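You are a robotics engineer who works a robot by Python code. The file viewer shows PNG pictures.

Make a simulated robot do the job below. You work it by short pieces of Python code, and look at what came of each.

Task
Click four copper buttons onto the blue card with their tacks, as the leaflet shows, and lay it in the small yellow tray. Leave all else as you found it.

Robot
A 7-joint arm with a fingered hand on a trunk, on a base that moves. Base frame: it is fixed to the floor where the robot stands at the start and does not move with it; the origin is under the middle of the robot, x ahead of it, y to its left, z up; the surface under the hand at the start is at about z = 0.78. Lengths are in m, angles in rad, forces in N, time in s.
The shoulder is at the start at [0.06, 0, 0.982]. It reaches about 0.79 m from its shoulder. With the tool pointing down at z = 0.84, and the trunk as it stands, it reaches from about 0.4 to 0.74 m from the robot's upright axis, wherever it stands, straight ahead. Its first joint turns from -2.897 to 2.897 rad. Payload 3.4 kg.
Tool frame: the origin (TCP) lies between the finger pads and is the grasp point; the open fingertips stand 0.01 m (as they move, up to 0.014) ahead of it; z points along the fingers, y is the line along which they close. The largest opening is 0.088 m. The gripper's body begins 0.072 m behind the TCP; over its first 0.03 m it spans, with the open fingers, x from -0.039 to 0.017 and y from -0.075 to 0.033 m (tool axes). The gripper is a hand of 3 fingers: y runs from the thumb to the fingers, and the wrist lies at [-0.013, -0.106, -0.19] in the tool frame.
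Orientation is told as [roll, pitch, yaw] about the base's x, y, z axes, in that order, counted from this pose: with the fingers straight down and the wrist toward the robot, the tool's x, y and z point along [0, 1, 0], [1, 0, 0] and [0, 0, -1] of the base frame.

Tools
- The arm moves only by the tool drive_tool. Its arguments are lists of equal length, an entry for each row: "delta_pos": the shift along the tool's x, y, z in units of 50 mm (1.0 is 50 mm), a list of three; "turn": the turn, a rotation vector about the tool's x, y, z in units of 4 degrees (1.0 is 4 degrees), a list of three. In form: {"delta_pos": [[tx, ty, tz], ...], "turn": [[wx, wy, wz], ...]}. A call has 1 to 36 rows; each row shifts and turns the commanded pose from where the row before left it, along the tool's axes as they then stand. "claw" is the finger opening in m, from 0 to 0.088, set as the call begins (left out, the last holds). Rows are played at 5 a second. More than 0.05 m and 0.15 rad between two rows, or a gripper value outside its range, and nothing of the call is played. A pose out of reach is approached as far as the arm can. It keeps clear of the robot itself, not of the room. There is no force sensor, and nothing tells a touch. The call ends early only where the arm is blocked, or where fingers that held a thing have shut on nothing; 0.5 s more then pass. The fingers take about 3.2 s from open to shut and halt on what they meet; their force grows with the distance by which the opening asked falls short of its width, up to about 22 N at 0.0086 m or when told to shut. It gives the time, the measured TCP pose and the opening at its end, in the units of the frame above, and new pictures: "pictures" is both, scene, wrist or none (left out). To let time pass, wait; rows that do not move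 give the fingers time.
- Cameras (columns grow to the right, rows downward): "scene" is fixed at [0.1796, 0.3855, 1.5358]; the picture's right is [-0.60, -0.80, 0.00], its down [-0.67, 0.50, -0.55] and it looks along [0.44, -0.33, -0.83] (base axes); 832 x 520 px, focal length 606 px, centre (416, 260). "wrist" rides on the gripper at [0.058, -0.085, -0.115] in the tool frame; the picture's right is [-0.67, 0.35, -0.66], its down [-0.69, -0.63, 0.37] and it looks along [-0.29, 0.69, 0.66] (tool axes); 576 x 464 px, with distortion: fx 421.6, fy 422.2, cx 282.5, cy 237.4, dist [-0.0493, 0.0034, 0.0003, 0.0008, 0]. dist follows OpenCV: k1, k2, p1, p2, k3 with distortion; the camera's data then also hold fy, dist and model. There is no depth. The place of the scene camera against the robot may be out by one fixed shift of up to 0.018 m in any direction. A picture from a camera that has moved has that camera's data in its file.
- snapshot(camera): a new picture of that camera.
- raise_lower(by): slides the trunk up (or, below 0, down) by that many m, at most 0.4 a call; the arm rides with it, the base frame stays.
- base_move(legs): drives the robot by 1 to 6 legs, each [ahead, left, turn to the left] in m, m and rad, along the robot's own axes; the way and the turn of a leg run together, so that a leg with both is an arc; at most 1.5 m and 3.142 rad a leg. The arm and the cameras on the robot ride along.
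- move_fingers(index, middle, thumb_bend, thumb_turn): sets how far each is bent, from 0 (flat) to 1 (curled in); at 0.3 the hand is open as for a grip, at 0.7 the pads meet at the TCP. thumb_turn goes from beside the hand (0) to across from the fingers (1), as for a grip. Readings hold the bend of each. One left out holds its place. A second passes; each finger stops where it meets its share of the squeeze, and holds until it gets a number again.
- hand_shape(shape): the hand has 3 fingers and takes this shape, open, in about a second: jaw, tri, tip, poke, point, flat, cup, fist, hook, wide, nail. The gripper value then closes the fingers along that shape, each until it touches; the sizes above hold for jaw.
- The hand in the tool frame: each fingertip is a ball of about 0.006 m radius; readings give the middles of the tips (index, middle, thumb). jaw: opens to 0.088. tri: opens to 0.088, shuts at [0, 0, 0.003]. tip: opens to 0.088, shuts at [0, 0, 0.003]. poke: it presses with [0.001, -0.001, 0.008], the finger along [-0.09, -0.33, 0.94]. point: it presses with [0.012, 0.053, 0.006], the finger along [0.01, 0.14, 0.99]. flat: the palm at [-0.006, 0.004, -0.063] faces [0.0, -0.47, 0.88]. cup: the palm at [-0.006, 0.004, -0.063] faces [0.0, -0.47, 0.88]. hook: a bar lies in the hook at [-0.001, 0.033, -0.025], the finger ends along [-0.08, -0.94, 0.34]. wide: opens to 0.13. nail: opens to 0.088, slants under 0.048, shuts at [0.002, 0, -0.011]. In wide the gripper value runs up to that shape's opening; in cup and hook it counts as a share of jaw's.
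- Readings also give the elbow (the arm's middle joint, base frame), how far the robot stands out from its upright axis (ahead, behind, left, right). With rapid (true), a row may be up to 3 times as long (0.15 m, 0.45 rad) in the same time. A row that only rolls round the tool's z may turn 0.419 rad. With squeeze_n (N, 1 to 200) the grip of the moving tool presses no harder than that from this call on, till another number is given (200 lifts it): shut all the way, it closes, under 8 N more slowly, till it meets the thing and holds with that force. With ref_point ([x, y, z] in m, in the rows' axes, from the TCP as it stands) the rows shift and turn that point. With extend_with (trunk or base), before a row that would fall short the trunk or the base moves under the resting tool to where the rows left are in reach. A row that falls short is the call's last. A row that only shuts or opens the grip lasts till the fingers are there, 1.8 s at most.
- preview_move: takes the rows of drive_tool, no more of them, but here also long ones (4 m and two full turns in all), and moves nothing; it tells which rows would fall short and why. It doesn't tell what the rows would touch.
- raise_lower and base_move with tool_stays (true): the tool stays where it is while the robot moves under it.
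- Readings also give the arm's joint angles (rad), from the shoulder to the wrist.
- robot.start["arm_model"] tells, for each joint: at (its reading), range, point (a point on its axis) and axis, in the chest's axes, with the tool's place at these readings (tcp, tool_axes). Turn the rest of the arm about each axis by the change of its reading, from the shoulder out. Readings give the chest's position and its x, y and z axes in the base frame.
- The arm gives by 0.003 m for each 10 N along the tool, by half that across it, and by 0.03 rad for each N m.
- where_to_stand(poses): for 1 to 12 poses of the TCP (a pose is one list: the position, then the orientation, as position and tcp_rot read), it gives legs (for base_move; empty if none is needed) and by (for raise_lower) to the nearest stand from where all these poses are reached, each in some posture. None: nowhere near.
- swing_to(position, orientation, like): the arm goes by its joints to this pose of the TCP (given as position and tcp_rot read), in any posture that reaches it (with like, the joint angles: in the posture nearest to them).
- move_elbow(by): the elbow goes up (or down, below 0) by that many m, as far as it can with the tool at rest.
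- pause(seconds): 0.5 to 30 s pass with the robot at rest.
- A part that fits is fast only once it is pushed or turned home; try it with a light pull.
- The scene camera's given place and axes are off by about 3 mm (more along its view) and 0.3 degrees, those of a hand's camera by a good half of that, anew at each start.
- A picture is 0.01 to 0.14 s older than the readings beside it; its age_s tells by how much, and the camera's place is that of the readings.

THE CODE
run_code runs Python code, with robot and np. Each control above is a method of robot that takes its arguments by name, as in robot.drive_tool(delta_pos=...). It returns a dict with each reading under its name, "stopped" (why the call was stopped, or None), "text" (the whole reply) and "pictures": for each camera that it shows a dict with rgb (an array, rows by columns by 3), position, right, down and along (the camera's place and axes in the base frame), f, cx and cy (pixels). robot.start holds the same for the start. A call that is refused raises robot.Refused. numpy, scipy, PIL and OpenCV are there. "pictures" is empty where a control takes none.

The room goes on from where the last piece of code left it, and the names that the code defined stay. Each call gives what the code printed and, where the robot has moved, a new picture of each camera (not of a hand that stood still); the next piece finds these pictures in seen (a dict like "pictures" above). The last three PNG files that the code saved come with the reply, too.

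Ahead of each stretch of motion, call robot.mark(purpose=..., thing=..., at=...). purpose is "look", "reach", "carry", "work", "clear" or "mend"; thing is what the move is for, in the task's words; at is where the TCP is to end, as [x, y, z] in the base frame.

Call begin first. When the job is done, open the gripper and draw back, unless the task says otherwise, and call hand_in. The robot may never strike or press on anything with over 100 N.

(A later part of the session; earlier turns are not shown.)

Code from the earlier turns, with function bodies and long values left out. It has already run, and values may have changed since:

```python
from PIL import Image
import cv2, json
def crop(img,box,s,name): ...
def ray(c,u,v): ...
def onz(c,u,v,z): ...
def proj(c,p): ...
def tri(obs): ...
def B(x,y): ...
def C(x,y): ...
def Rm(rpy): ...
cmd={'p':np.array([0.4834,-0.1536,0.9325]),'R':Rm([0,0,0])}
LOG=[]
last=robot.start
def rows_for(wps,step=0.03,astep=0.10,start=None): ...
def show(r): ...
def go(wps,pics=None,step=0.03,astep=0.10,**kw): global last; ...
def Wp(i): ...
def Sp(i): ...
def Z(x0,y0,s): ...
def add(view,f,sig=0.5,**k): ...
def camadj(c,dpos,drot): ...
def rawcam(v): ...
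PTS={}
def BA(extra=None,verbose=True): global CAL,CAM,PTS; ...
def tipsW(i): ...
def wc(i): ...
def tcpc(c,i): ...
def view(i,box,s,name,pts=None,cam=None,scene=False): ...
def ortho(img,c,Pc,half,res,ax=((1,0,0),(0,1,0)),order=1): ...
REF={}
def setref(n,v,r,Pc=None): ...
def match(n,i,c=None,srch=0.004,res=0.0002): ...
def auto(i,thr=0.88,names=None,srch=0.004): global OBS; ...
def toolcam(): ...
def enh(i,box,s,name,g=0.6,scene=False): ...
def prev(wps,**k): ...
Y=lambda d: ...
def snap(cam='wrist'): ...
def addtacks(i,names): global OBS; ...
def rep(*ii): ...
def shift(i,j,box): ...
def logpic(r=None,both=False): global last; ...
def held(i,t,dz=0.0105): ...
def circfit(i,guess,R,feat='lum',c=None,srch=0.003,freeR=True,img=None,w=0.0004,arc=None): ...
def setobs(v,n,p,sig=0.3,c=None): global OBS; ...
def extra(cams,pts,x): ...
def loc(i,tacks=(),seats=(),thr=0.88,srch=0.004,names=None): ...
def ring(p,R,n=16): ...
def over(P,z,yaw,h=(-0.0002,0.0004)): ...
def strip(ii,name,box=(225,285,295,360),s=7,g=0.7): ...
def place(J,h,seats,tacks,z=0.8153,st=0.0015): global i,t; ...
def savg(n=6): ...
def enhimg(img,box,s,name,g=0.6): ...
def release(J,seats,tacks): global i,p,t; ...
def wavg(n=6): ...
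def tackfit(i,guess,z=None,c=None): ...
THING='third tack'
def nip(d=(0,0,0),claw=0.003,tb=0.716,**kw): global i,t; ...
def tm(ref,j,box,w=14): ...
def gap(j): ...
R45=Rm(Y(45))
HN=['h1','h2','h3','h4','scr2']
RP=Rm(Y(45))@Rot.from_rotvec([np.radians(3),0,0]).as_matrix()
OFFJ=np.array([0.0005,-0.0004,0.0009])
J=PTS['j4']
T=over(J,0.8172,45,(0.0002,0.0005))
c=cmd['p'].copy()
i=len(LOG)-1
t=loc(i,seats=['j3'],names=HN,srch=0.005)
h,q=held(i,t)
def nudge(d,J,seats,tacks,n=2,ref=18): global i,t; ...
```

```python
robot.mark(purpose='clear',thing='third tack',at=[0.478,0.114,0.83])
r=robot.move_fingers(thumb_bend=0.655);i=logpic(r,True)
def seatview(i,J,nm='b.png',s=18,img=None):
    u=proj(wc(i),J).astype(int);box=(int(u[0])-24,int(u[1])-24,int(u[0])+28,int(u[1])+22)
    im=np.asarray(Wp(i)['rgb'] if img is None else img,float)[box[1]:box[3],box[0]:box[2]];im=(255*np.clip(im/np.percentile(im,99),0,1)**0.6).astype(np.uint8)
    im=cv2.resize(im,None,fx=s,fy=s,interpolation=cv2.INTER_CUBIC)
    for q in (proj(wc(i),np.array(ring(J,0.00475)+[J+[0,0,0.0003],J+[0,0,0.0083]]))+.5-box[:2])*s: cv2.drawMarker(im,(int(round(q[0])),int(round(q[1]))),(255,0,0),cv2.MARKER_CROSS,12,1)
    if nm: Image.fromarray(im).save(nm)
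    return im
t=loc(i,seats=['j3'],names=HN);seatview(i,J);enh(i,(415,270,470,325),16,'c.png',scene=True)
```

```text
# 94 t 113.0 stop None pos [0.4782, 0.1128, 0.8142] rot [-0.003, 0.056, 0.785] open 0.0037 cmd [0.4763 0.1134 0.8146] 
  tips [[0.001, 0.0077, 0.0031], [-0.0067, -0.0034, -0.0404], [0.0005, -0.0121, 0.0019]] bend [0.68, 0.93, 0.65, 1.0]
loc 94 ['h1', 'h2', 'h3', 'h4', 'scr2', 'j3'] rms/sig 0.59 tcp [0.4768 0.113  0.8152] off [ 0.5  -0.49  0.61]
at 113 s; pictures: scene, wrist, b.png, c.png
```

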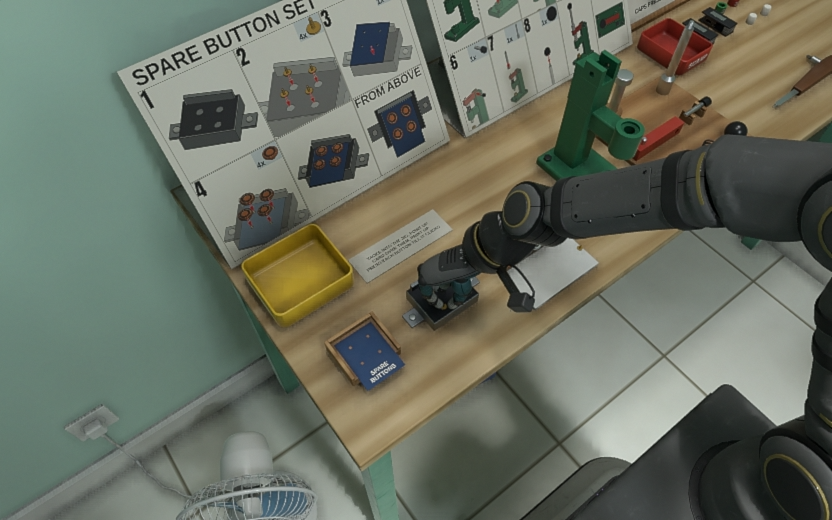

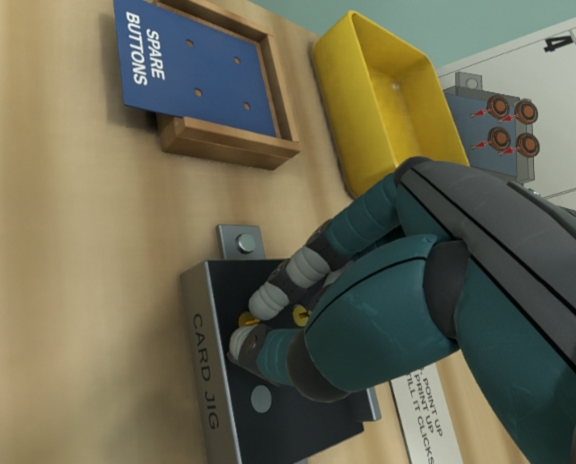

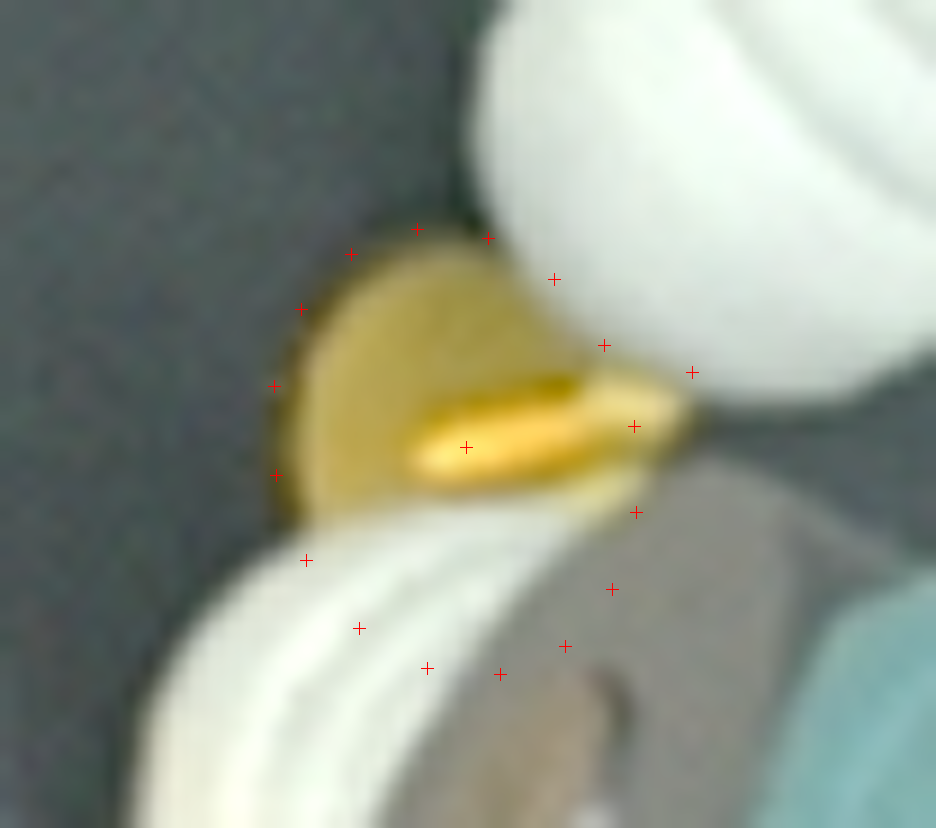

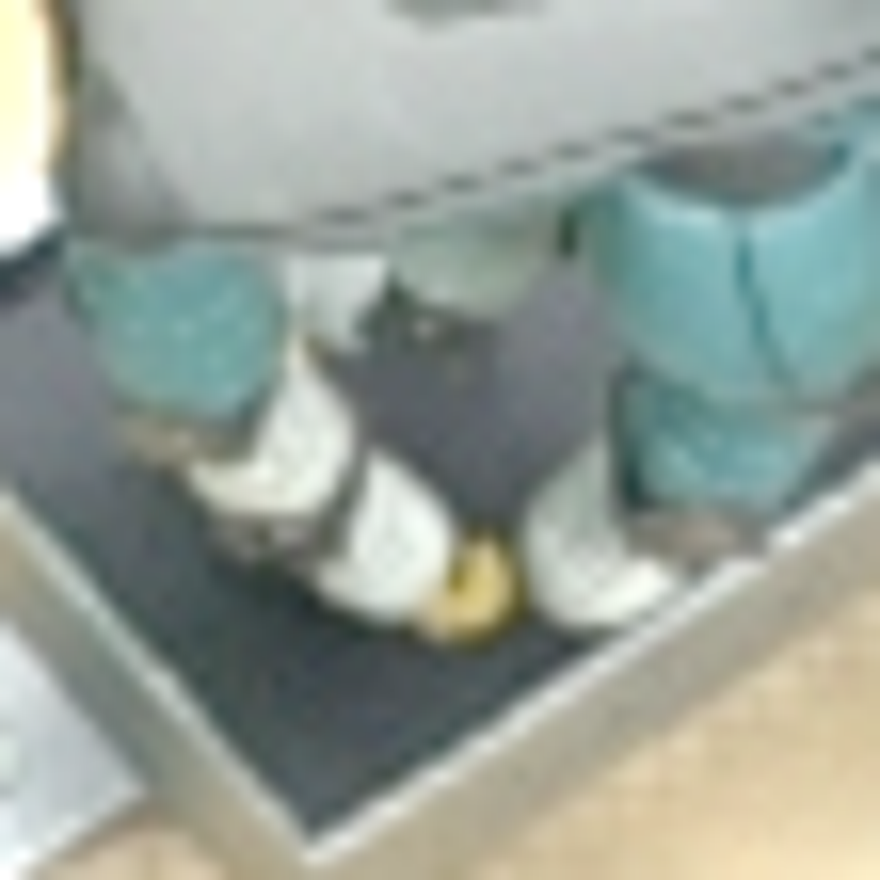

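```python
REF.pop('j4')
T=over(PTS['t4'],0.810,45,(0.0002,0.0002))
robot.mark(purpose='reach',thing='fourth tack',at=[T[0],T[1],0.7993])
c=cmd['p'].copy()
r=go([(c+[0.001,0.001,0.001],),(c+[0.0015,0.0015,0.007],),(c+[0.0015,0.0015,0.014],),(c+[-0.01,-0.015,0.02],),([0.44,-0.095,0.828],None,0.04),(T-OFFJ,None,0.015)],pics='wrist')
r=robot.move_fingers(thumb_bend=0.703);i=logpic(r);gap(i)
t=loc(i,seats=['j3'])
p,q=tackfit(i,PTS['t4']);print(p,q,'rel',R45.T@(p-t)*1000)
strip([41,85,i],'a.png',box=(210,285,280,360),s=6)
```

```text
# 95 t 115.7 stop None pos [0.4384, -0.1184, 0.8092] rot [-0.001, 0.056, 0.785] open 0.0037 cmd [ 0.4386 -0.1165  0.8091] 
  tips [[0.001, 0.0077, 0.0031], [-0.0067, -0.0034, -0.0404], [0.0005, -0.0121, 0.0019]] bend [0.68, 0.93, 0.65, 1.0]
# 96 t 116.5 stop None pos [0.4384, -0.1181, 0.8093] rot [-0.002, 0.055, 0.785] open 0.0 cmd [ 0.4386 -0.1165  0.8091] 
  tips [[0.001, 0.0077, 0.0031], [-0.0067, -0.0034, -0.0404], [0.0004, -0.0068, 0.0028]] bend [0.68, 0.93, 0.71, 1.0]
96 index [1.  6.6] thumb [ 0.1 -7.4] dist 14.0 | read 0.0077 -0.0068 q 0.92 0.74
loc 96 ['b3', 'x1', 'x2', 'l1', 'j3'] rms/sig 8.14 tcp [ 0.4371 -0.1176  0.8099] off [-1.47 -1.1   0.82]
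[ 0.4382 -0.1175  0.7896] 0.2521253824234009 rel [-0.7044  0.79   20.3388]
at 117 s; pictures: scene, wrist, a.png
```

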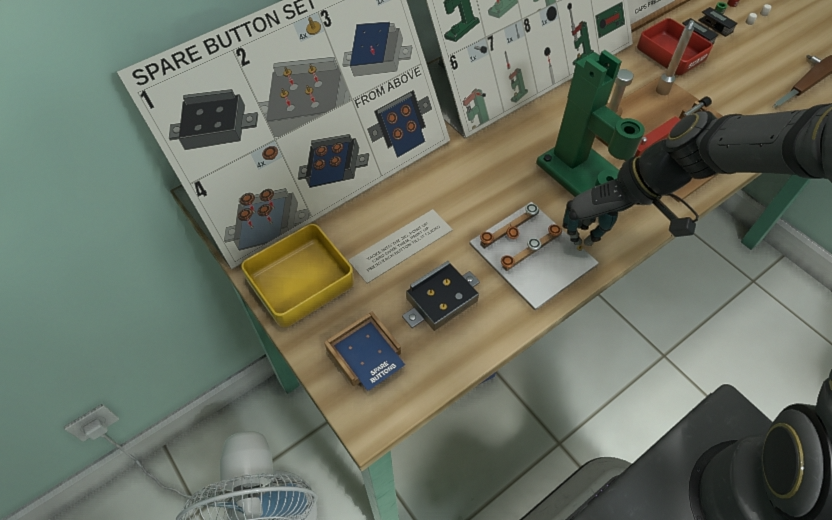

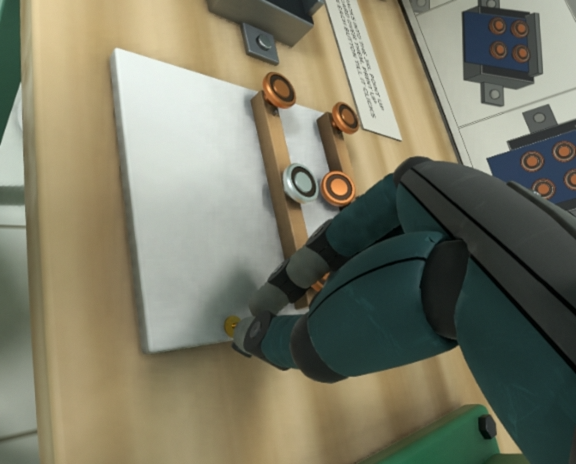

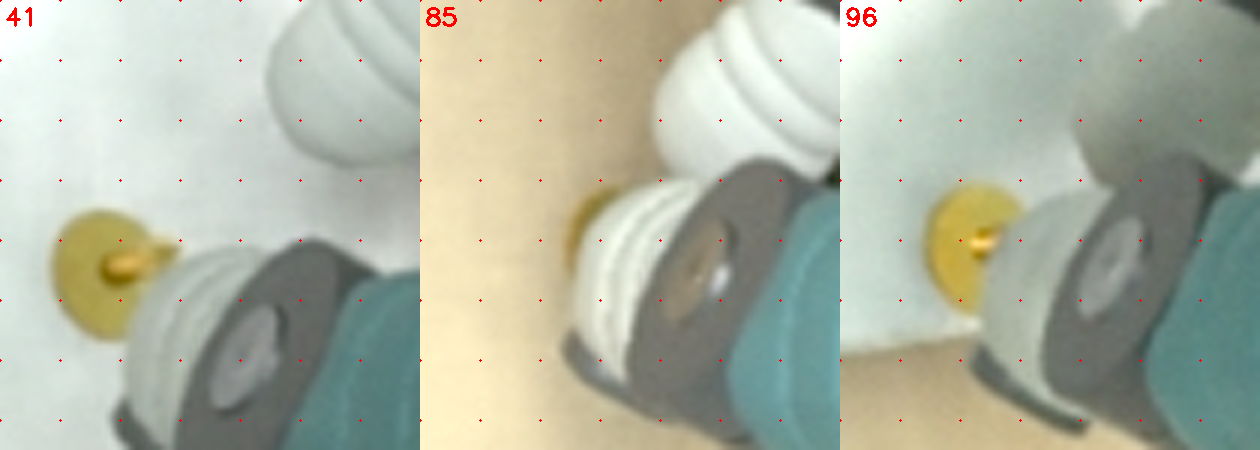

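```python
import inspect
i=logpic(both=True)
t=loc(i); gap(i)
print(list(PTS.keys())); print(PTS['t4'])
p,q=tackfit(i,PTS['t4']);print(p,q,R45.T@(p-t)*1000)
Image.fromarray(Wp(i)['rgb']).resize((1152,928)).save('a.png'); Image.fromarray(Sp(i)['rgb']).resize((1664,1040)).save('b.png')
for k in range(78,len(LOG)):
    r=LOG[k]['r'];print(k,np.round(LOG[k]['p'],4),r.get('opening'),r.get('fingers') or r.get('bends'),[f[1] for f in r['fingertips']], 'wrist' in r['pictures'])
print(last['text'])
```

```text
# 97 t 116.5 stop None pos [0.4384, -0.1181, 0.8093] rot [-0.002, 0.055, 0.785] open 0.0 cmd [ 0.4386 -0.1165  0.8091] 
  tips [[0.001, 0.0077, 0.0031], [-0.0067, -0.0034, -0.0404], [0.0004, -0.0068, 0.0028]] bend [0.68, 0.93, 0.71, 1.0]
loc 97 ['b3', 'x1', 'x2', 'l1'] rms/sig 0.57 tcp [ 0.4379 -0.1176  0.811 ] off [-0.65 -1.08  1.94]
97 index [1.  6.6] thumb [ 0.1 -7.4] dist 14.0 | read 0.0077 -0.0068 q 0.91 0.74
['b1', 'b2', 'b3', 'b4', 'c1', 'c4', 'h1', 'h2', 'h3', 'h4', 'j1', 'j2', 'j3', 'j4', 'k3', 'l1', 'l2', 's1', 'scr', 'scr2', 't1', 't1b', 't2', 't3', 't4', 'x1', 'x2', 'p1', 'ct']
[ 0.4391 -0.1166  0.7896]
[ 0.4388 -0.1171  0.7896] 0.2466982752084732 [-0.2191  0.9526 21.4584]
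78 [0.4421 0.0707 0.7955] 0.0001 None [0.0077, -0.0034, -0.0066] True
79 [0.4414 0.0698 0.7946] 0.0001 None [0.0077, -0.0034, -0.0054] True
80 [0.4413 0.07   0.7909] 0.0001 None [0.0077, -0.0034, -0.0054] True
81 [0.4413 0.07   0.7949] 0.0001 None [0.0077, -0.0034, -0.0054] True
82 [0.4417 0.0696 0.7947] 0.0001 None [0.0077, -0.0034, -0.0044] True
83 [0.4417 0.0696 0.7898] 0.0001 None [0.0077, -0.0034, -0.0044] True
84 [0.4417 0.0696 0.7968] 0.0001 None [0.0077, -0.0034, -0.0044] True
85 [0.4435 0.0704 0.7954] 0.0001 None [0.0077, -0.0034, -0.0075] True
86 [0.4443 0.0696 0.7951] 0.0001 None [0.0077, -0.0034, -0.0075] True
87 [0.4445 0.0706 0.7941] 0.0001 None [0.0077, -0.0034, -0.0075] True
88 [0.4443 0.0707 0.789 ] 0.0001 None [0.0077, -0.0034, -0.0075] True
89 [0.4443 0.0707 0.789 ] 0.0001 None [0.0077, -0.0034, -0.0075] True
90 [0.4443 0.0707 0.795 ] 0.0001 None [0.0077, -0.0034, -0.0075] True
91 [0.4767 0.1137 0.8163] 0.0001 None [0.0077, -0.0034, -0.0075] True
92 [0.4763 0.1137 0.8149] 0.0001 None [0.0077, -0.0034, -0.0075] True
93 [0.4763 0.1134 0.8146] 0.0001 None [0.0077, -0.0034, -0.0075] True
94 [0.4763 0.1134 0.8146] 0.0037 None [0.0077, -0.0034, -0.0121] True
95 [ 0.4386 -0.1165  0.8091] 0.0037 None [0.0077, -0.0034, -0.0121] True
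96 [ 0.4386 -0.1165  0.8091] 0.0 None [0.0077, -0.0034, -0.0068] True
97 [ 0.4386 -0.1165  0.8091] 0.0 None [0.0077, -0.0034, -0.0068] True
time_s: 116.5
position: [0.4384, -0.1181, 0.8093]
tcp_rot: [-0.002, 0.055, 0.785]
opening: 0.0
shape: fingers
bend: [0.68, 0.93, 0.71, 1.0]
fingertips: [[0.001, 0.0077, 0.0031], [-0.0067, -0.0034, -0.0404], [0.0004, -0.0068, 0.0028]]
joint angles: [0.801, 0.422, 0.288, 1.972, 0.707, 0.74, -1.857]
elbow: [0.1639, -0.0905, 1.2065]
trunk travel left (down, up): [-0.455, 0.135]
robot x, y, heading: [-0.0032, -0.0063, 0.002]
stands out: [0.479, 0.245, 0.263, 0.25]
chest position: [-0.0007, 0.0012, 0.9804]
chest axes: [[1.0, 0.0, 0.0003], [0.0, 1.0, -0.0002], [-0.0003, 0.0002, 1.0]]
at 117 s; pictures: a.png, b.png
```

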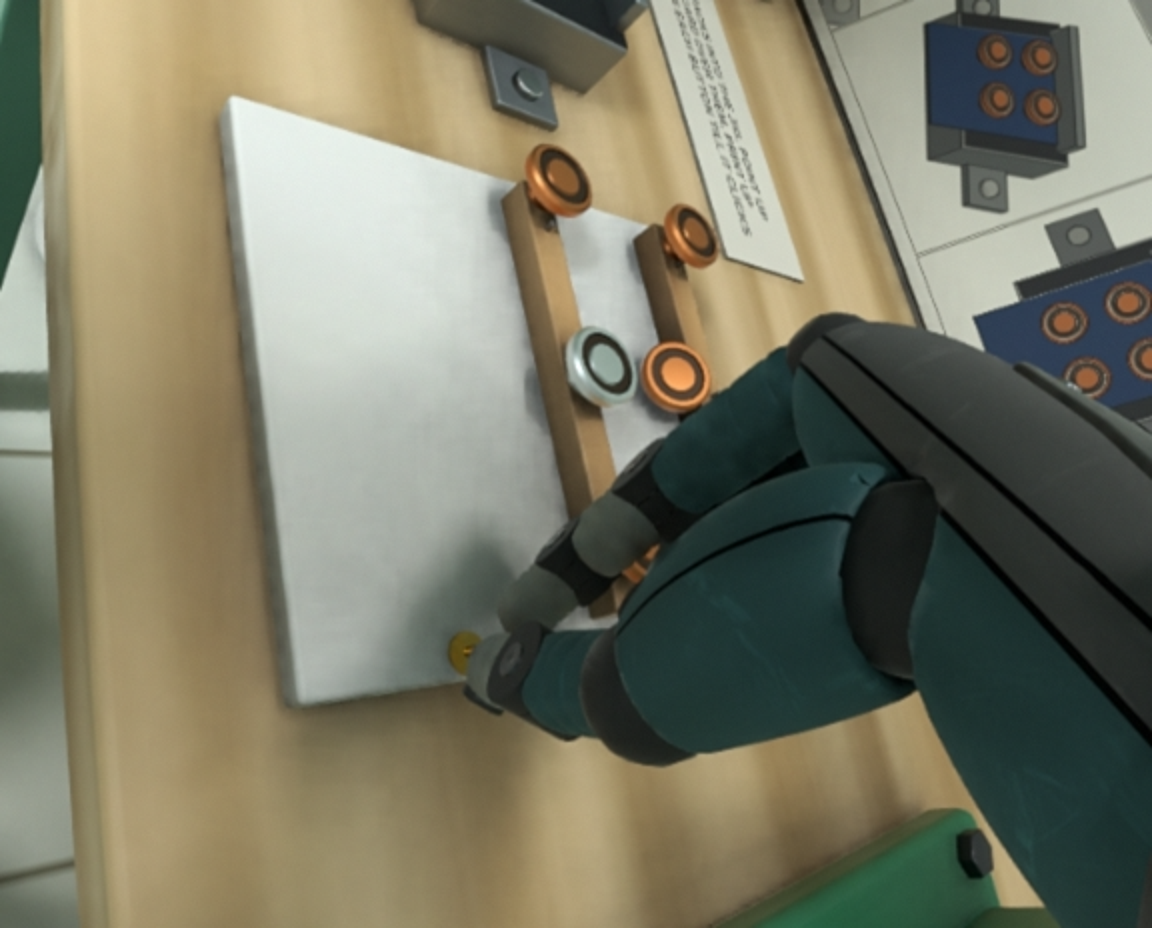

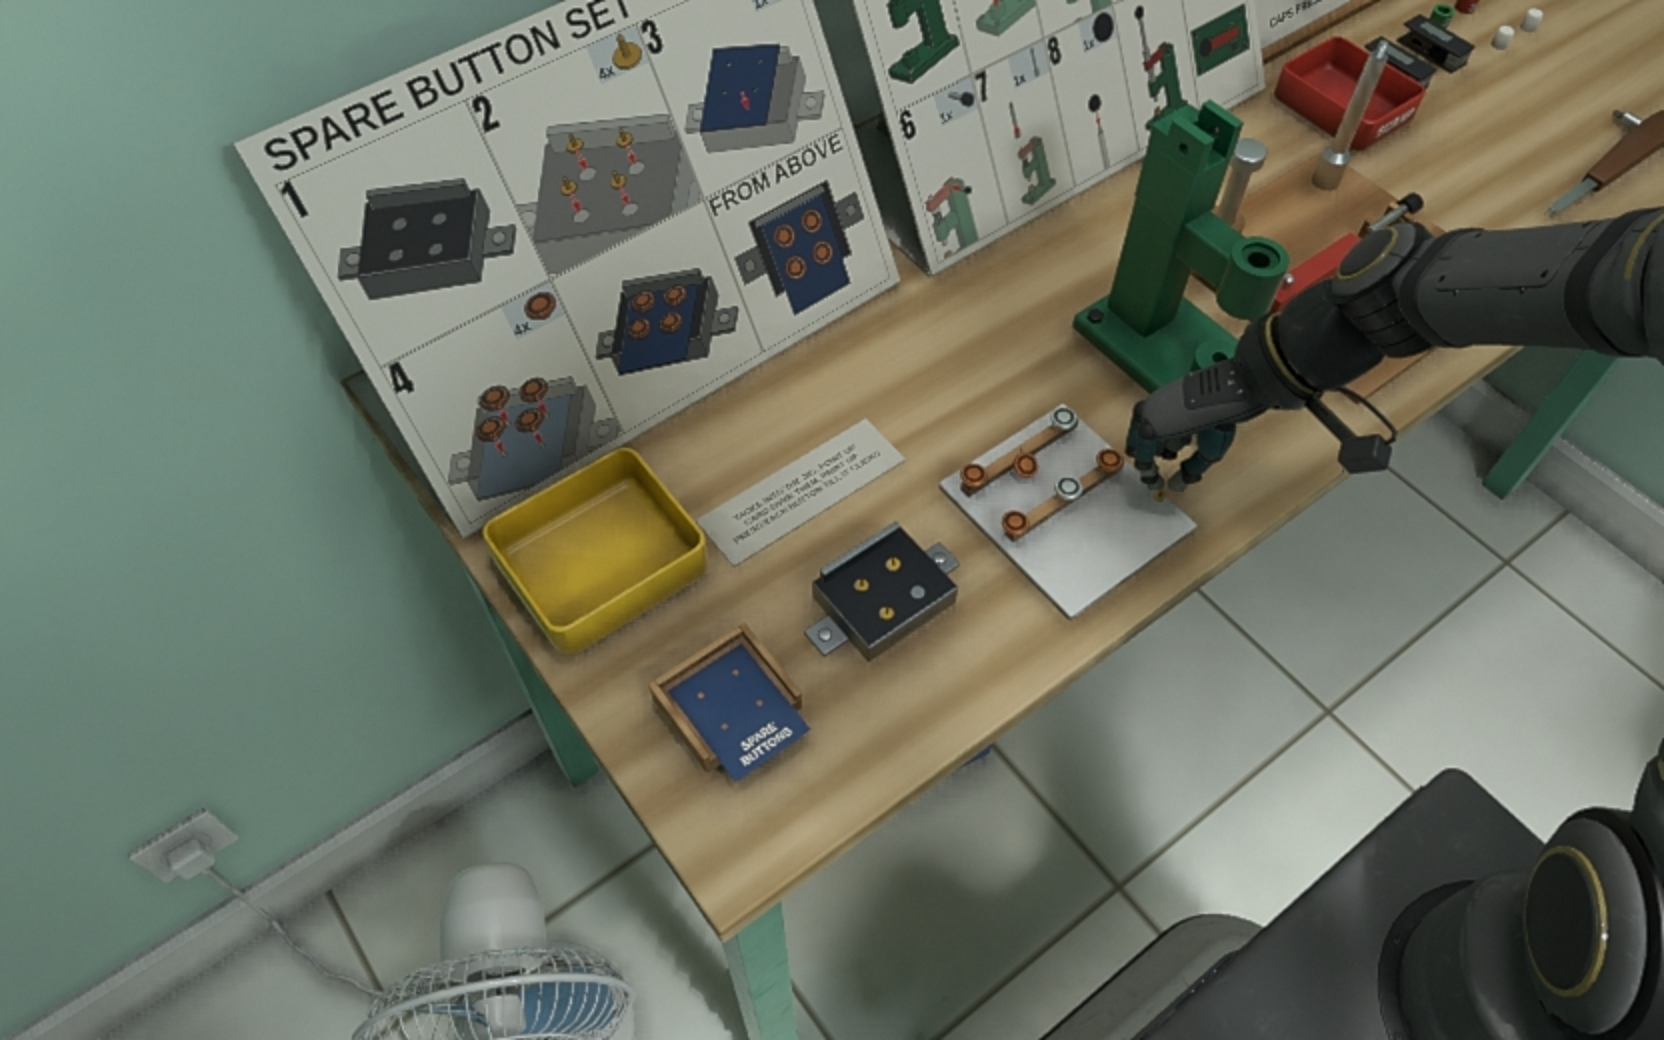

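```python
for k in (85,86,87,90): gap(k)
robot.mark(purpose='reach',thing='fourth tack',at=[0.4391,-0.1166,0.7994])
r=robot.move_fingers(thumb_bend=0.708); i=logpic(r); gap(i)
t=loc(i);p,q=tackfit(i,PTS['t4']);print(p,q,R45.T@(p-t)*1000)
strip([85,97,i],'a.png',box=(215,265,305,365),s=6)
```

```text
85 index [0.9 6.5] thumb [-0.2 -6.5] dist 13.1 | read 0.0077 -0.0075 q 0.89 0.82
86 index [0.9 6.5] thumb [-0.2 -6.5] dist 13.1 | read 0.0077 -0.0075 q 0.89 0.82
87 index [0.3 6.6] thumb [-0.2 -6.5] dist 13.1 | read 0.0077 -0.0075 q 0.88 0.82
90 index [0.3 6.6] thumb [ 0.1 -6.6] dist 13.2 | read 0.0077 -0.0075 q 0.88 0.81
# 98 t 117.4 stop None pos [0.4384, -0.1181, 0.8093] rot [-0.002, 0.055, 0.785] open 0.0 cmd [ 0.4386 -0.1165  0.8091] 
  tips [[0.001, 0.0077, 0.0031], [-0.0067, -0.0034, -0.0404], [0.0004, -0.0068, 0.0028]] bend [0.68, 0.93, 0.71, 1.0]
98 index [1.  6.6] thumb [-0.  -7.2] dist 13.9 | read 0.0077 -0.0068 q 0.91 0.73
loc 98 ['b3', 'x1', 'x2', 'l1'] rms/sig 0.58 tcp [ 0.4379 -0.1176  0.8111] off [-0.66 -1.08  1.96]
[ 0.4387 -0.1171  0.7896] 0.2501434087753296 [-0.2183  0.9344 21.4794]
at 117 s; pictures: scene, wrist, a.png
```

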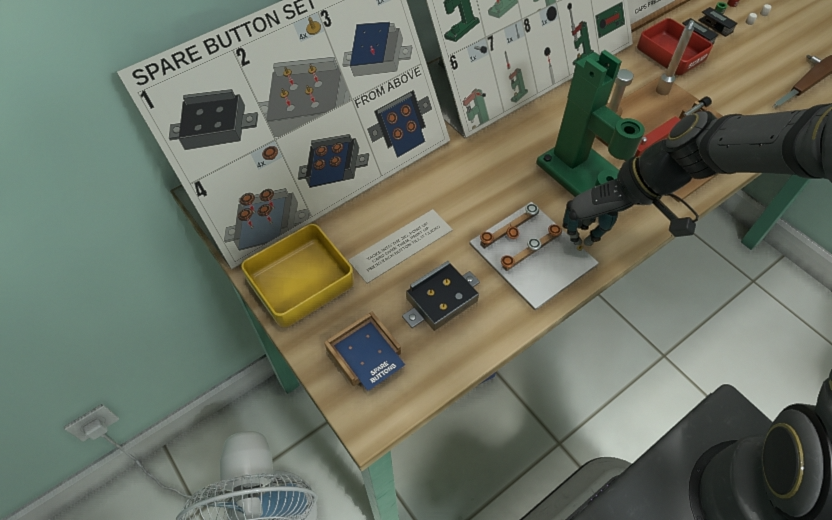

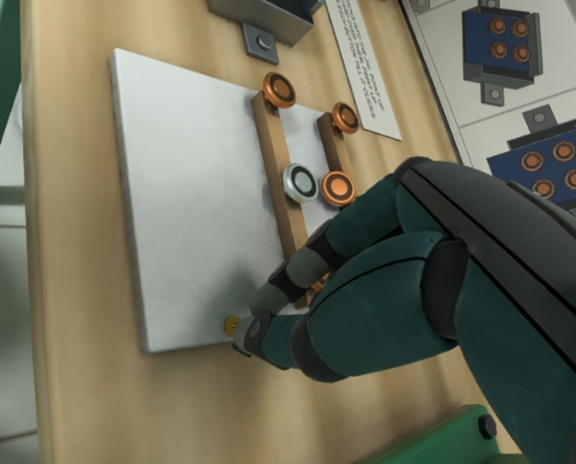

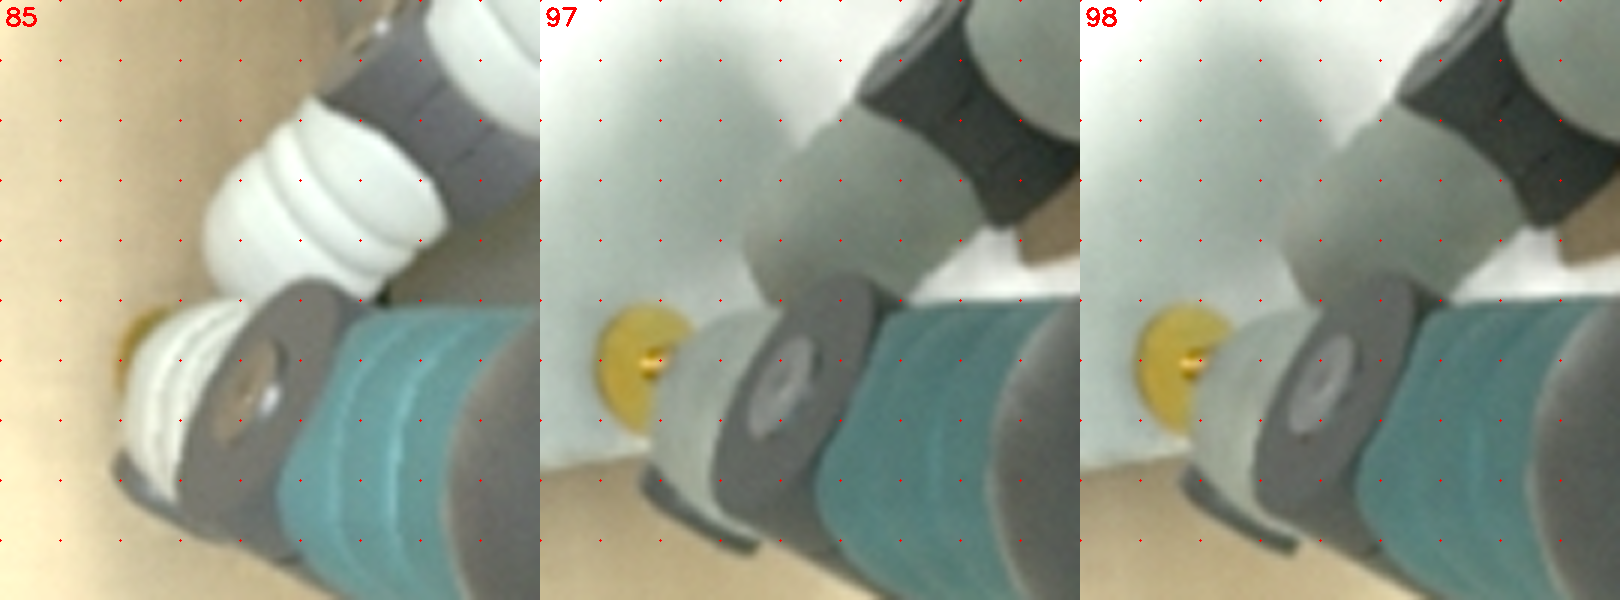

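```python
for k in range(60,99):
    r=LOG[k]['r']
    if 'wrist' in r['pictures']:
        print(np.round(LOG[k]['p'],4),r['bend'],r['fingertips'][2],np.round(r['tcp_rot'],3),end=' ');gap(k)
```

```text
[ 0.4433 -0.0508  0.8043] [0.69, 0.93, 0.71, 1.0] [0.0011, -0.0046, 0.0023] [-0.002  0.001  0.784] 60 index [1.  7.6] thumb [ 0.1 -4.7] dist 12.4 | read 0.0064 -0.0046 q 0.97 0.89
[ 0.4429 -0.0532  0.8031] [0.69, 0.93, 0.71, 1.0] [0.0011, -0.0046, 0.0023] [ 0.001 -0.05   0.783] 61 index [1.  7.7] thumb [ 0.1 -4.7] dist 12.5 | read 0.0064 -0.0046 q 0.97 0.92
[ 0.4433 -0.0542  0.8031] [0.69, 0.93, 0.71, 1.0] [0.0011, -0.0046, 0.0023] [ 0.001 -0.05   0.783] 62 index [1.  7.7] thumb [ 0.1 -4.7] dist 12.5 | read 0.0064 -0.0046 q 0.97 0.92
[ 0.4433 -0.0542  0.7986] [0.68, 0.93, 0.71, 1.0] [0.0011, -0.0046, 0.0023] [ 0.001 -0.05   0.783] 63 index [0.9 8.2] thumb [-0. -5.] dist 13.3 | read 0.0078 -0.0046 q 0.97 0.79
[ 0.4433 -0.0542  0.8036] [0.68, 0.93, 0.71, 1.0] [0.0001, -0.0051, 0.0022] [ 0.001 -0.05   0.783] 64 index [0.9 8.1] thumb [-0.5 -5.2] dist 13.5 | read 0.0078 -0.0051 q 0.97 0.91
[0.4753 0.1137 0.8168] [0.69, 0.93, 0.71, 1.0] [0.0001, -0.0051, 0.0022] [ 0.001 -0.05   0.783] 65 index [-2.2  8. ] thumb [ 5.4 -8.7] dist 18.3 | read 0.007 -0.0051 q 0.80 0.47
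[0.4354 0.0734 0.8108] [0.69, 0.93, 0.67, 1.0] [0.0004, -0.0093, 0.0018] [-0.003 -0.052  0.783] 66 index [0.1 8.1] thumb [ 0.1 -9.4] dist 17.5 | read 0.007 -0.0093 q 0.88 0.82
[0.4353 0.0725 0.7923] [0.69, 0.93, 0.67, 1.0] [0.0004, -0.0093, 0.0018] [-0.003 -0.051  0.782] 67 index [0.8 8.1] thumb [ 0.4 -9.3] dist 17.4 | read 0.007 -0.0093 q 0.91 0.77
[0.4351 0.072  0.7914] [0.69, 0.93, 0.67, 1.0] [0.0004, -0.0093, 0.0018] [-0.003 -0.051  0.782] 68 index [0.8 8.1] thumb [ 0.4 -9.3] dist 17.4 | read 0.007 -0.0093 q 0.91 0.76
[0.4351 0.072  0.7914] [0.67, 0.93, 0.72, 1.0] [0.0014, -0.0041, 0.0003] [-0.003 -0.051  0.782] 69 index [0.5 8.6] thumb [ 0.3 -2.6] dist 11.3 | read 0.0082 -0.0041 q 0.91 0.77
[0.4351 0.072  0.7954] [0.68, 0.93, 0.71, 1.0] [0.0005, -0.0027, 0.0019] [-0.003 -0.051  0.782] 70 index [0.6 8.2] thumb [-0.7 -2.8] dist 11.1 | read 0.0082 -0.0027 q 0.93 0.81
[0.438  0.0723 0.7919] [0.66, 0.93, 0.67, 1.0] [0.0002, -0.0092, 0.0034] [-0.001 -0.065  0.781] 71 index [ 0.2 10.5] thumb [  0.3 -10.6] dist 21.1 | read 0.0099 -0.0092 q 0.91 0.78
[0.4387 0.0735 0.791 ] [0.66, 0.93, 0.67, 1.0] [0.0002, -0.0092, 0.0034] [ 0.001 -0.065  0.781] 72 index [ 0.2 10.4] thumb [  0.3 -10.7] dist 21.1 | read 0.0099 -0.0092 q 0.90 0.76
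[0.4387 0.0735 0.791 ] [0.7, 0.97, 0.68, 1.0] [-0.0009, -0.0056, 0.001] [-0.001 -0.065  0.781] 73 index [0.8 7. ] thumb [ 0.  -4.6] dist 11.6 | read 0.0057 -0.0056 q 0.91 0.77
[0.4387 0.0735 0.791 ] [0.69, 0.96, 0.7, 1.0] [0.0, -0.0059, 0.0025] [ 0.001 -0.065  0.781] 74 index [0.7 5.2] thumb [ 0.2 -6.2] dist 11.4 | read 0.0057 -0.0059 q 0.92 0.73
[0.4387 0.0735 0.795 ] [0.69, 0.93, 0.69, 1.0] [0.0005, -0.0071, 0.0016] [ 0.001 -0.065  0.781] 75 index [0.7 6.3] thumb [-0.4 -7.3] dist 13.7 | read 0.0077 -0.0071 q 0.93 0.81
[0.4417 0.0705 0.802 ] [0.69, 0.93, 0.7, 1.0] [0.0001, -0.0066, 0.0024] [ 0.    -0.067  0.783] 77 index [0.6 6.5] thumb [-0.6 -6.9] dist 13.5 | read 0.0077 -0.0066 q 0.88 0.66
[0.4421 0.0707 0.7955] [0.69, 0.93, 0.7, 1.0] [0.0001, -0.0066, 0.0024] [ 0.    -0.066  0.784] 78 index [0.7 6.5] thumb [-0.1 -6.9] dist 13.4 | read 0.0077 -0.0066 q 0.91 0.76
[0.4414 0.0698 0.7946] [0.68, 0.93, 0.71, 1.0] [-0.0002, -0.0054, 0.0029] [-0.002 -0.067  0.782] 79 index [0.7 6.6] thumb [ 0.  -5.4] dist 12.0 | read 0.0077 -0.0054 q 0.92 0.76
[0.4413 0.07   0.7909] [0.68, 0.93, 0.71, 1.0] [-0.0002, -0.0054, 0.0029] [-0.002 -0.067  0.782] 80 index [0.9 6.7] thumb [ 0.1 -5.8] dist 12.5 | read 0.0077 -0.0054 q 0.91 0.74
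[0.4413 0.07   0.7949] [0.68, 0.93, 0.71, 1.0] [-0.0002, -0.0054, 0.0029] [-0.001 -0.066  0.785] 81 index [0.9 6.6] thumb [-0.2 -5.3] dist 12.0 | read 0.0077 -0.0054 q 0.92 0.78
[0.4417 0.0696 0.7947] [0.68, 0.93, 0.71, 1.0] [-0.0001, -0.0044, 0.0014] [ 0.    -0.066  0.782] 82 index [0.9 6.6] thumb [-0.3 -4.9] dist 11.6 | read 0.0077 -0.0044 q 0.92 0.76
[0.4417 0.0696 0.7898] [0.68, 0.93, 0.71, 1.0] [-0.0001, -0.0044, 0.0014] [ 0.    -0.069  0.781] 83 index [0.9 6.9] thumb [ 0.2 -5. ] dist 12.0 | read 0.0077 -0.0044 q 0.91 0.72
[0.4417 0.0696 0.7968] [0.68, 0.93, 0.71, 1.0] [-0.0001, -0.0044, 0.0014] [ 0.    -0.067  0.782] 84 index [0.9 6.7] thumb [-0.3 -4.4] dist 11.2 | read 0.0077 -0.0044 q 0.92 0.64
[0.4435 0.0704 0.7954] [0.68, 0.93, 0.69, 1.0] [-0.0007, -0.0075, 0.0021] [-0.001  0.058  0.782] 85 index [0.9 6.5] thumb [-0.2 -6.5] dist 13.1 | read 0.0077 -0.0075 q 0.89 0.82
[0.4443 0.0696 0.7951] [0.68, 0.93, 0.69, 1.0] [-0.0007, -0.0075, 0.0021] [-0.001  0.058  0.782] 86 index [0.9 6.5] thumb [-0.2 -6.5] dist 13.1 | read 0.0077 -0.0075 q 0.89 0.82
[0.4445 0.0706 0.7941] [0.68, 0.93, 0.69, 1.0] [-0.0007, -0.0075, 0.0021] [-0.001  0.058  0.782] 87 index [0.3 6.6] thumb [-0.2 -6.5] dist 13.1 | read 0.0077 -0.0075 q 0.88 0.82
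[0.4443 0.0707 0.789 ] [0.68, 0.93, 0.69, 1.0] [-0.0007, -0.0075, 0.0021] [-0.004  0.056  0.782] 88 index [0.9 6.6] thumb [ 0.1 -6.6] dist 13.3 | read 0.0077 -0.0075 q 0.88 0.79
[0.4443 0.0707 0.789 ] [0.68, 0.93, 0.69, 1.0] [-0.0007, -0.0075, 0.0021] [-0.004  0.056  0.782] 89 index [0.9 6.6] thumb [ 0.1 -6.6] dist 13.3 | read 0.0077 -0.0075 q 0.88 0.79
[0.4443 0.0707 0.795 ] [0.68, 0.93, 0.69, 1.0] [-0.0007, -0.0075, 0.0021] [-0.004  0.056  0.785] 90 index [0.3 6.6] thumb [ 0.1 -6.6] dist 13.2 | read 0.0077 -0.0075 q 0.88 0.81
[0.4767 0.1137 0.8163] [0.68, 0.93, 0.69, 1.0] [-0.0007, -0.0075, 0.0021] [-0.003  0.056  0.785] 91 index [-2.9  6.9] thumb [ 5.8 -5.4] dist 15.1 | read 0.0077 -0.0075 q 0.81 0.47
[0.4763 0.1137 0.8149] [0.68, 0.93, 0.69, 1.0] [-0.0007, -0.0075, 0.0021] [-0.003  0.056  0.785] 92 index [-2.1  6.7] thumb [  1.6 -13.5] dist 20.6 | read 0.0077 -0.0075 q 0.78 0.44
[0.4763 0.1134 0.8146] [0.68, 0.93, 0.69, 1.0] [-0.0007, -0.0075, 0.0021] [-0.003  0.056  0.785] 93 index [-1.9  6.9] thumb [ 6.  -6.8] dist 15.9 | read 0.0077 -0.0075 q 0.78 0.46
[0.4763 0.1134 0.8146] [0.68, 0.93, 0.65, 1.0] [0.0005, -0.0121, 0.0019] [-0.003  0.056  0.785] 94 index [-1.8  6.8] thumb [  0.  -13.8] dist 20.7 | read 0.0077 -0.0121 q 0.77 0.52
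[ 0.4386 -0.1165  0.8091] [0.68, 0.93, 0.65, 1.0] [0.0005, -0.0121, 0.0019] [-0.001  0.056  0.785] 95 index [1.  6.5] thumb [ -0.3 -11.4] dist 18.0 | read 0.0077 -0.0121 q 0.92 0.93
[ 0.4386 -0.1165  0.8091] [0.68, 0.93, 0.71, 1.0] [0.0004, -0.0068, 0.0028] [-0.002  0.055  0.785] 96 index [1.  6.6] thumb [ 0.1 -7.4] dist 14.0 | read 0.0077 -0.0068 q 0.92 0.74
[ 0.4386 -0.1165  0.8091] [0.68, 0.93, 0.71, 1.0] [0.0004, -0.0068, 0.0028] [-0.002  0.055  0.785] 97 index [1.  6.6] thumb [ 0.1 -7.4] dist 14.0 | read 0.0077 -0.0068 q 0.91 0.74
[ 0.4386 -0.1165  0.8091] [0.68, 0.93, 0.71, 1.0] [0.0004, -0.0068, 0.0028] [-0.002  0.055  0.785] 98 index [1.  6.6] thumb [-0.  -7.2] dist 13.9 | read 0.0077 -0.0068 q 0.91 0.73
at 117 s; pictures: none, as the robot has not moved
```

```python
r=robot.move_fingers(thumb_bend=0.714); i=logpic(r); gap(i)
strip([85,98,i],'a.png',box=(215,265,305,365),s=6)
```

```text
# 99 t 118.3 stop None pos [0.4384, -0.1181, 0.8093] rot [-0.002, 0.055, 0.785] open 0.0 cmd [ 0.4386 -0.1165  0.8091] 
  tips [[0.001, 0.0077, 0.0031], [-0.0067, -0.0034, -0.0404], [-0.0001, -0.0046, 0.0021]] bend [0.68, 0.93, 0.72, 1.0]
99 index [1.  6.6] thumb [-0.4 -4.8] dist 11.5 | read 0.0077 -0.0046 q 0.91 0.79
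at 118 s; pictures: scene, wrist, a.png
```

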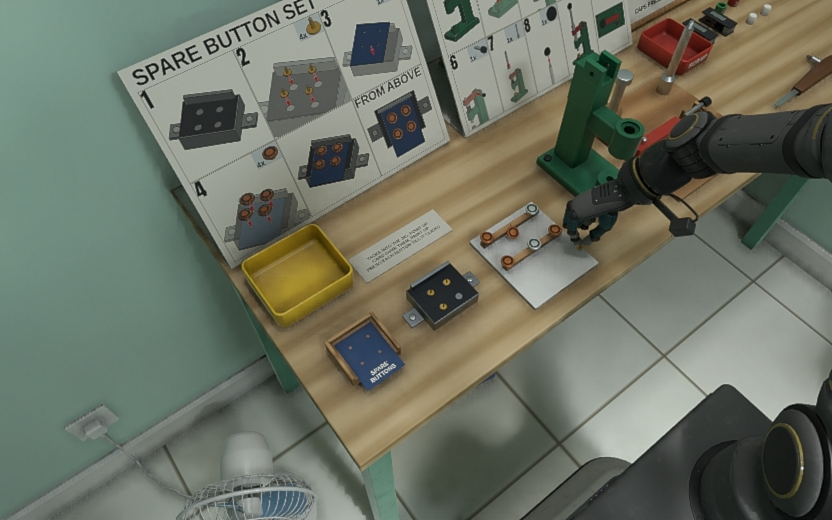

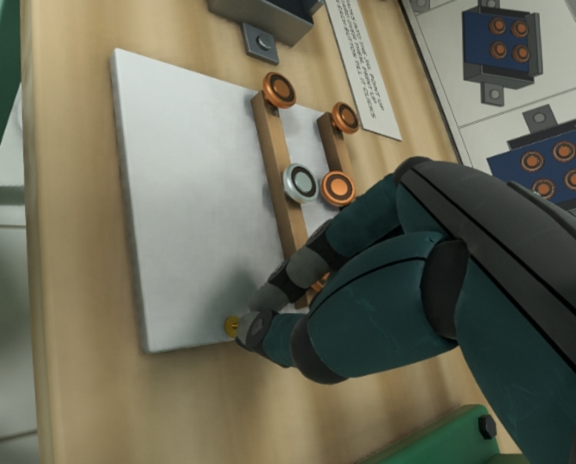

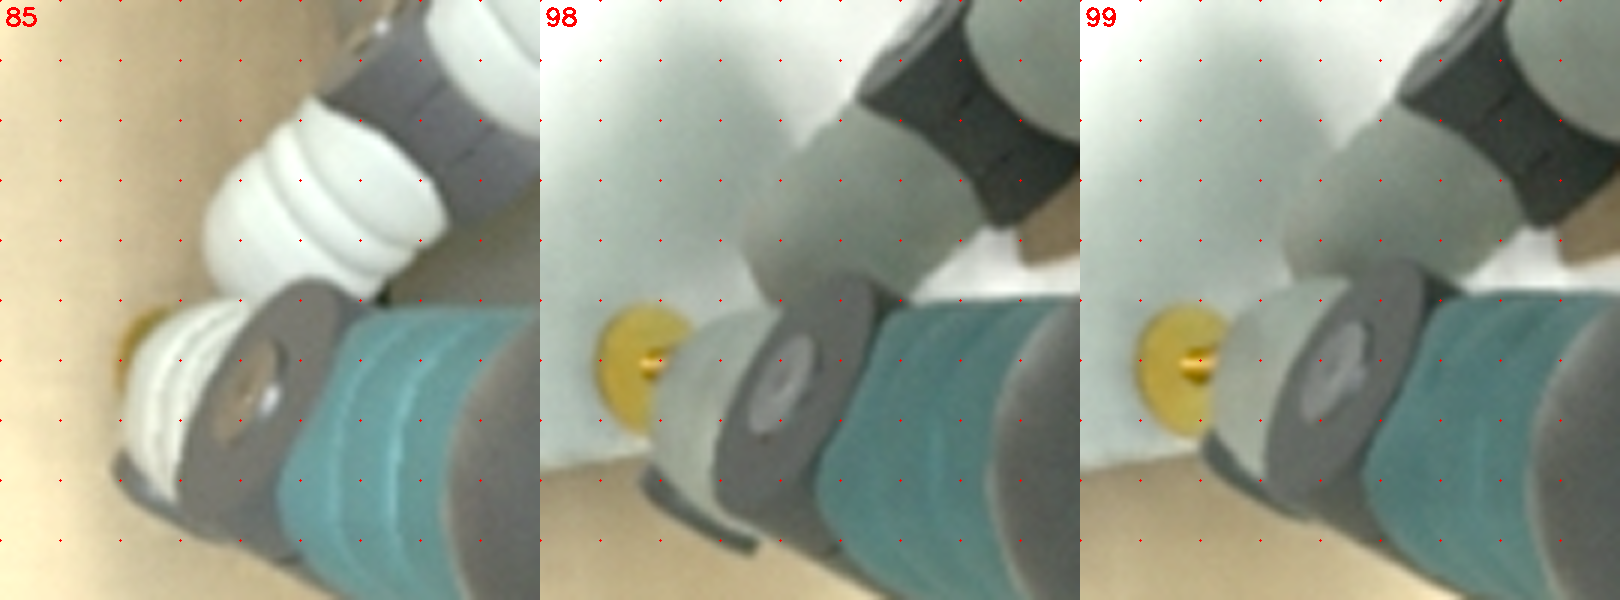

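```python
r=robot.move_fingers(thumb_bend=0.694); i=logpic(r); gap(i)
t=loc(i);p,q=tackfit(i,PTS['t4']);print(p,q,R45.T@(p-t)*1000)
strip([85,98,i],'a.png',box=(215,265,305,365),s=6)
```

```text
# 100 t 119.2 stop None pos [0.4384, -0.1181, 0.8093] rot [-0.002, 0.055, 0.785] open 0.0 cmd [ 0.4386 -0.1165  0.8091] 
  tips [[0.001, 0.0077, 0.0031], [-0.0067, -0.0034, -0.0404], [-0.0001, -0.0086, 0.003]] bend [0.68, 0.93, 0.7, 1.0]
100 index [1.  6.6] thumb [ 0.3 -8.2] dist 14.8 | read 0.0077 -0.0086 q 0.92 0.77
loc 100 ['b3', 'x1', 'x2', 'l1'] rms/sig 0.57 tcp [ 0.4379 -0.1176  0.811 ] off [-0.66 -1.08  1.95]
[ 0.4387 -0.1171  0.7896] 0.24576377868652344 [-0.2205  0.9344 21.4673]
at 119 s; pictures: scene, wrist, a.png
```

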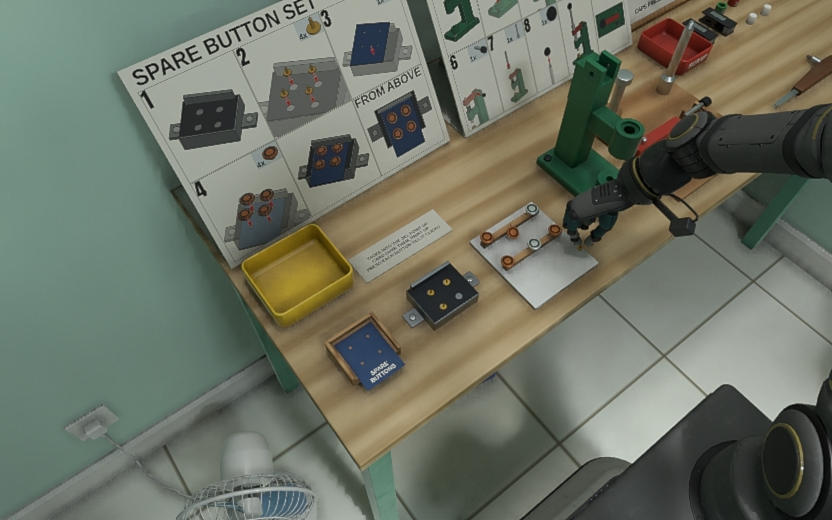

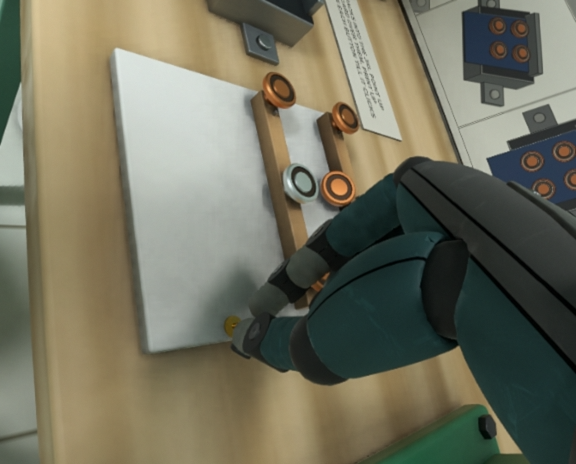

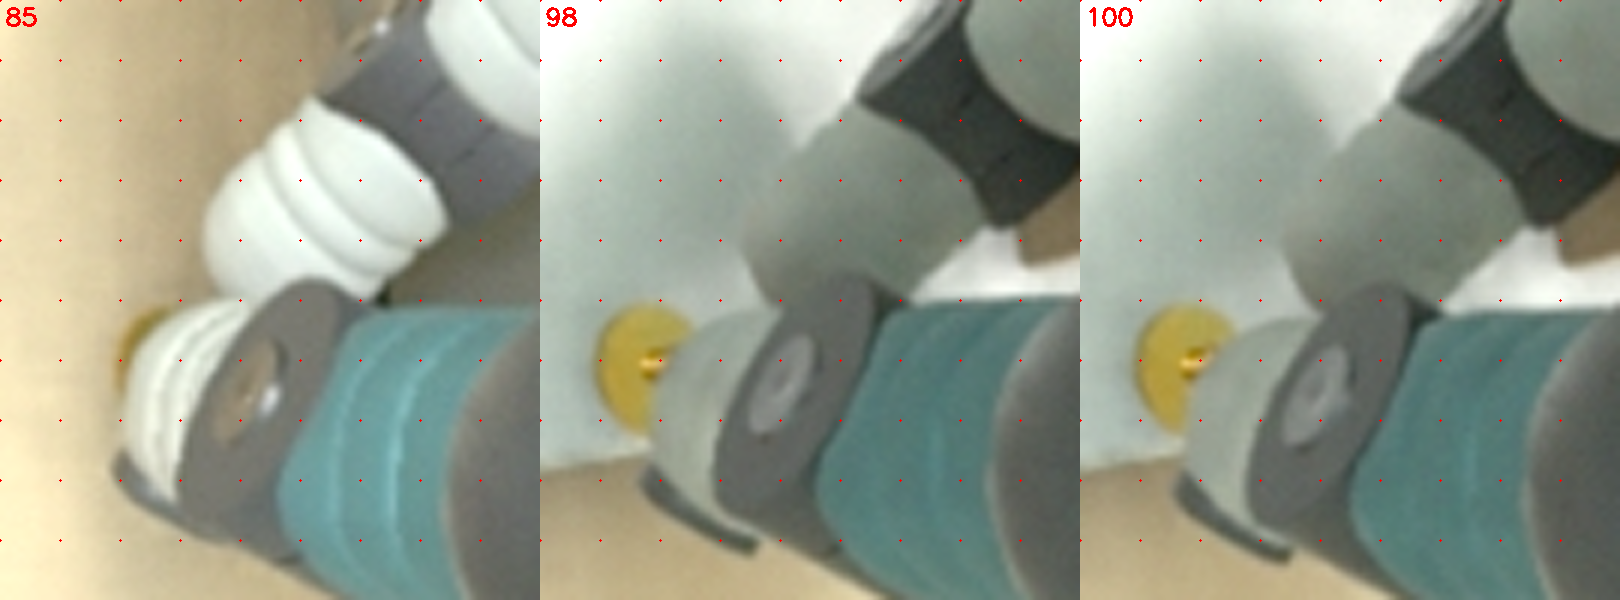

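```python
r=robot.move_fingers(thumb_bend=0.7065); i=logpic(r); gap(i)
strip([85,98,i],'a.png',box=(215,265,305,365),s=6)
```

```text
# 101 t 120.1 stop None pos [0.4384, -0.1181, 0.8093] rot [-0.002, 0.055, 0.785] open 0.0 cmd [ 0.4386 -0.1165  0.8091] 
  tips [[0.001, 0.0077, 0.0031], [-0.0067, -0.0034, -0.0404], [0.0002, -0.0074, 0.0024]] bend [0.68, 0.93, 0.71, 1.0]
101 index [1.  6.6] thumb [ 0.2 -7.1] dist 13.7 | read 0.0077 -0.0074 q 0.91 0.73
at 120 s; pictures: scene, wrist, a.png
```

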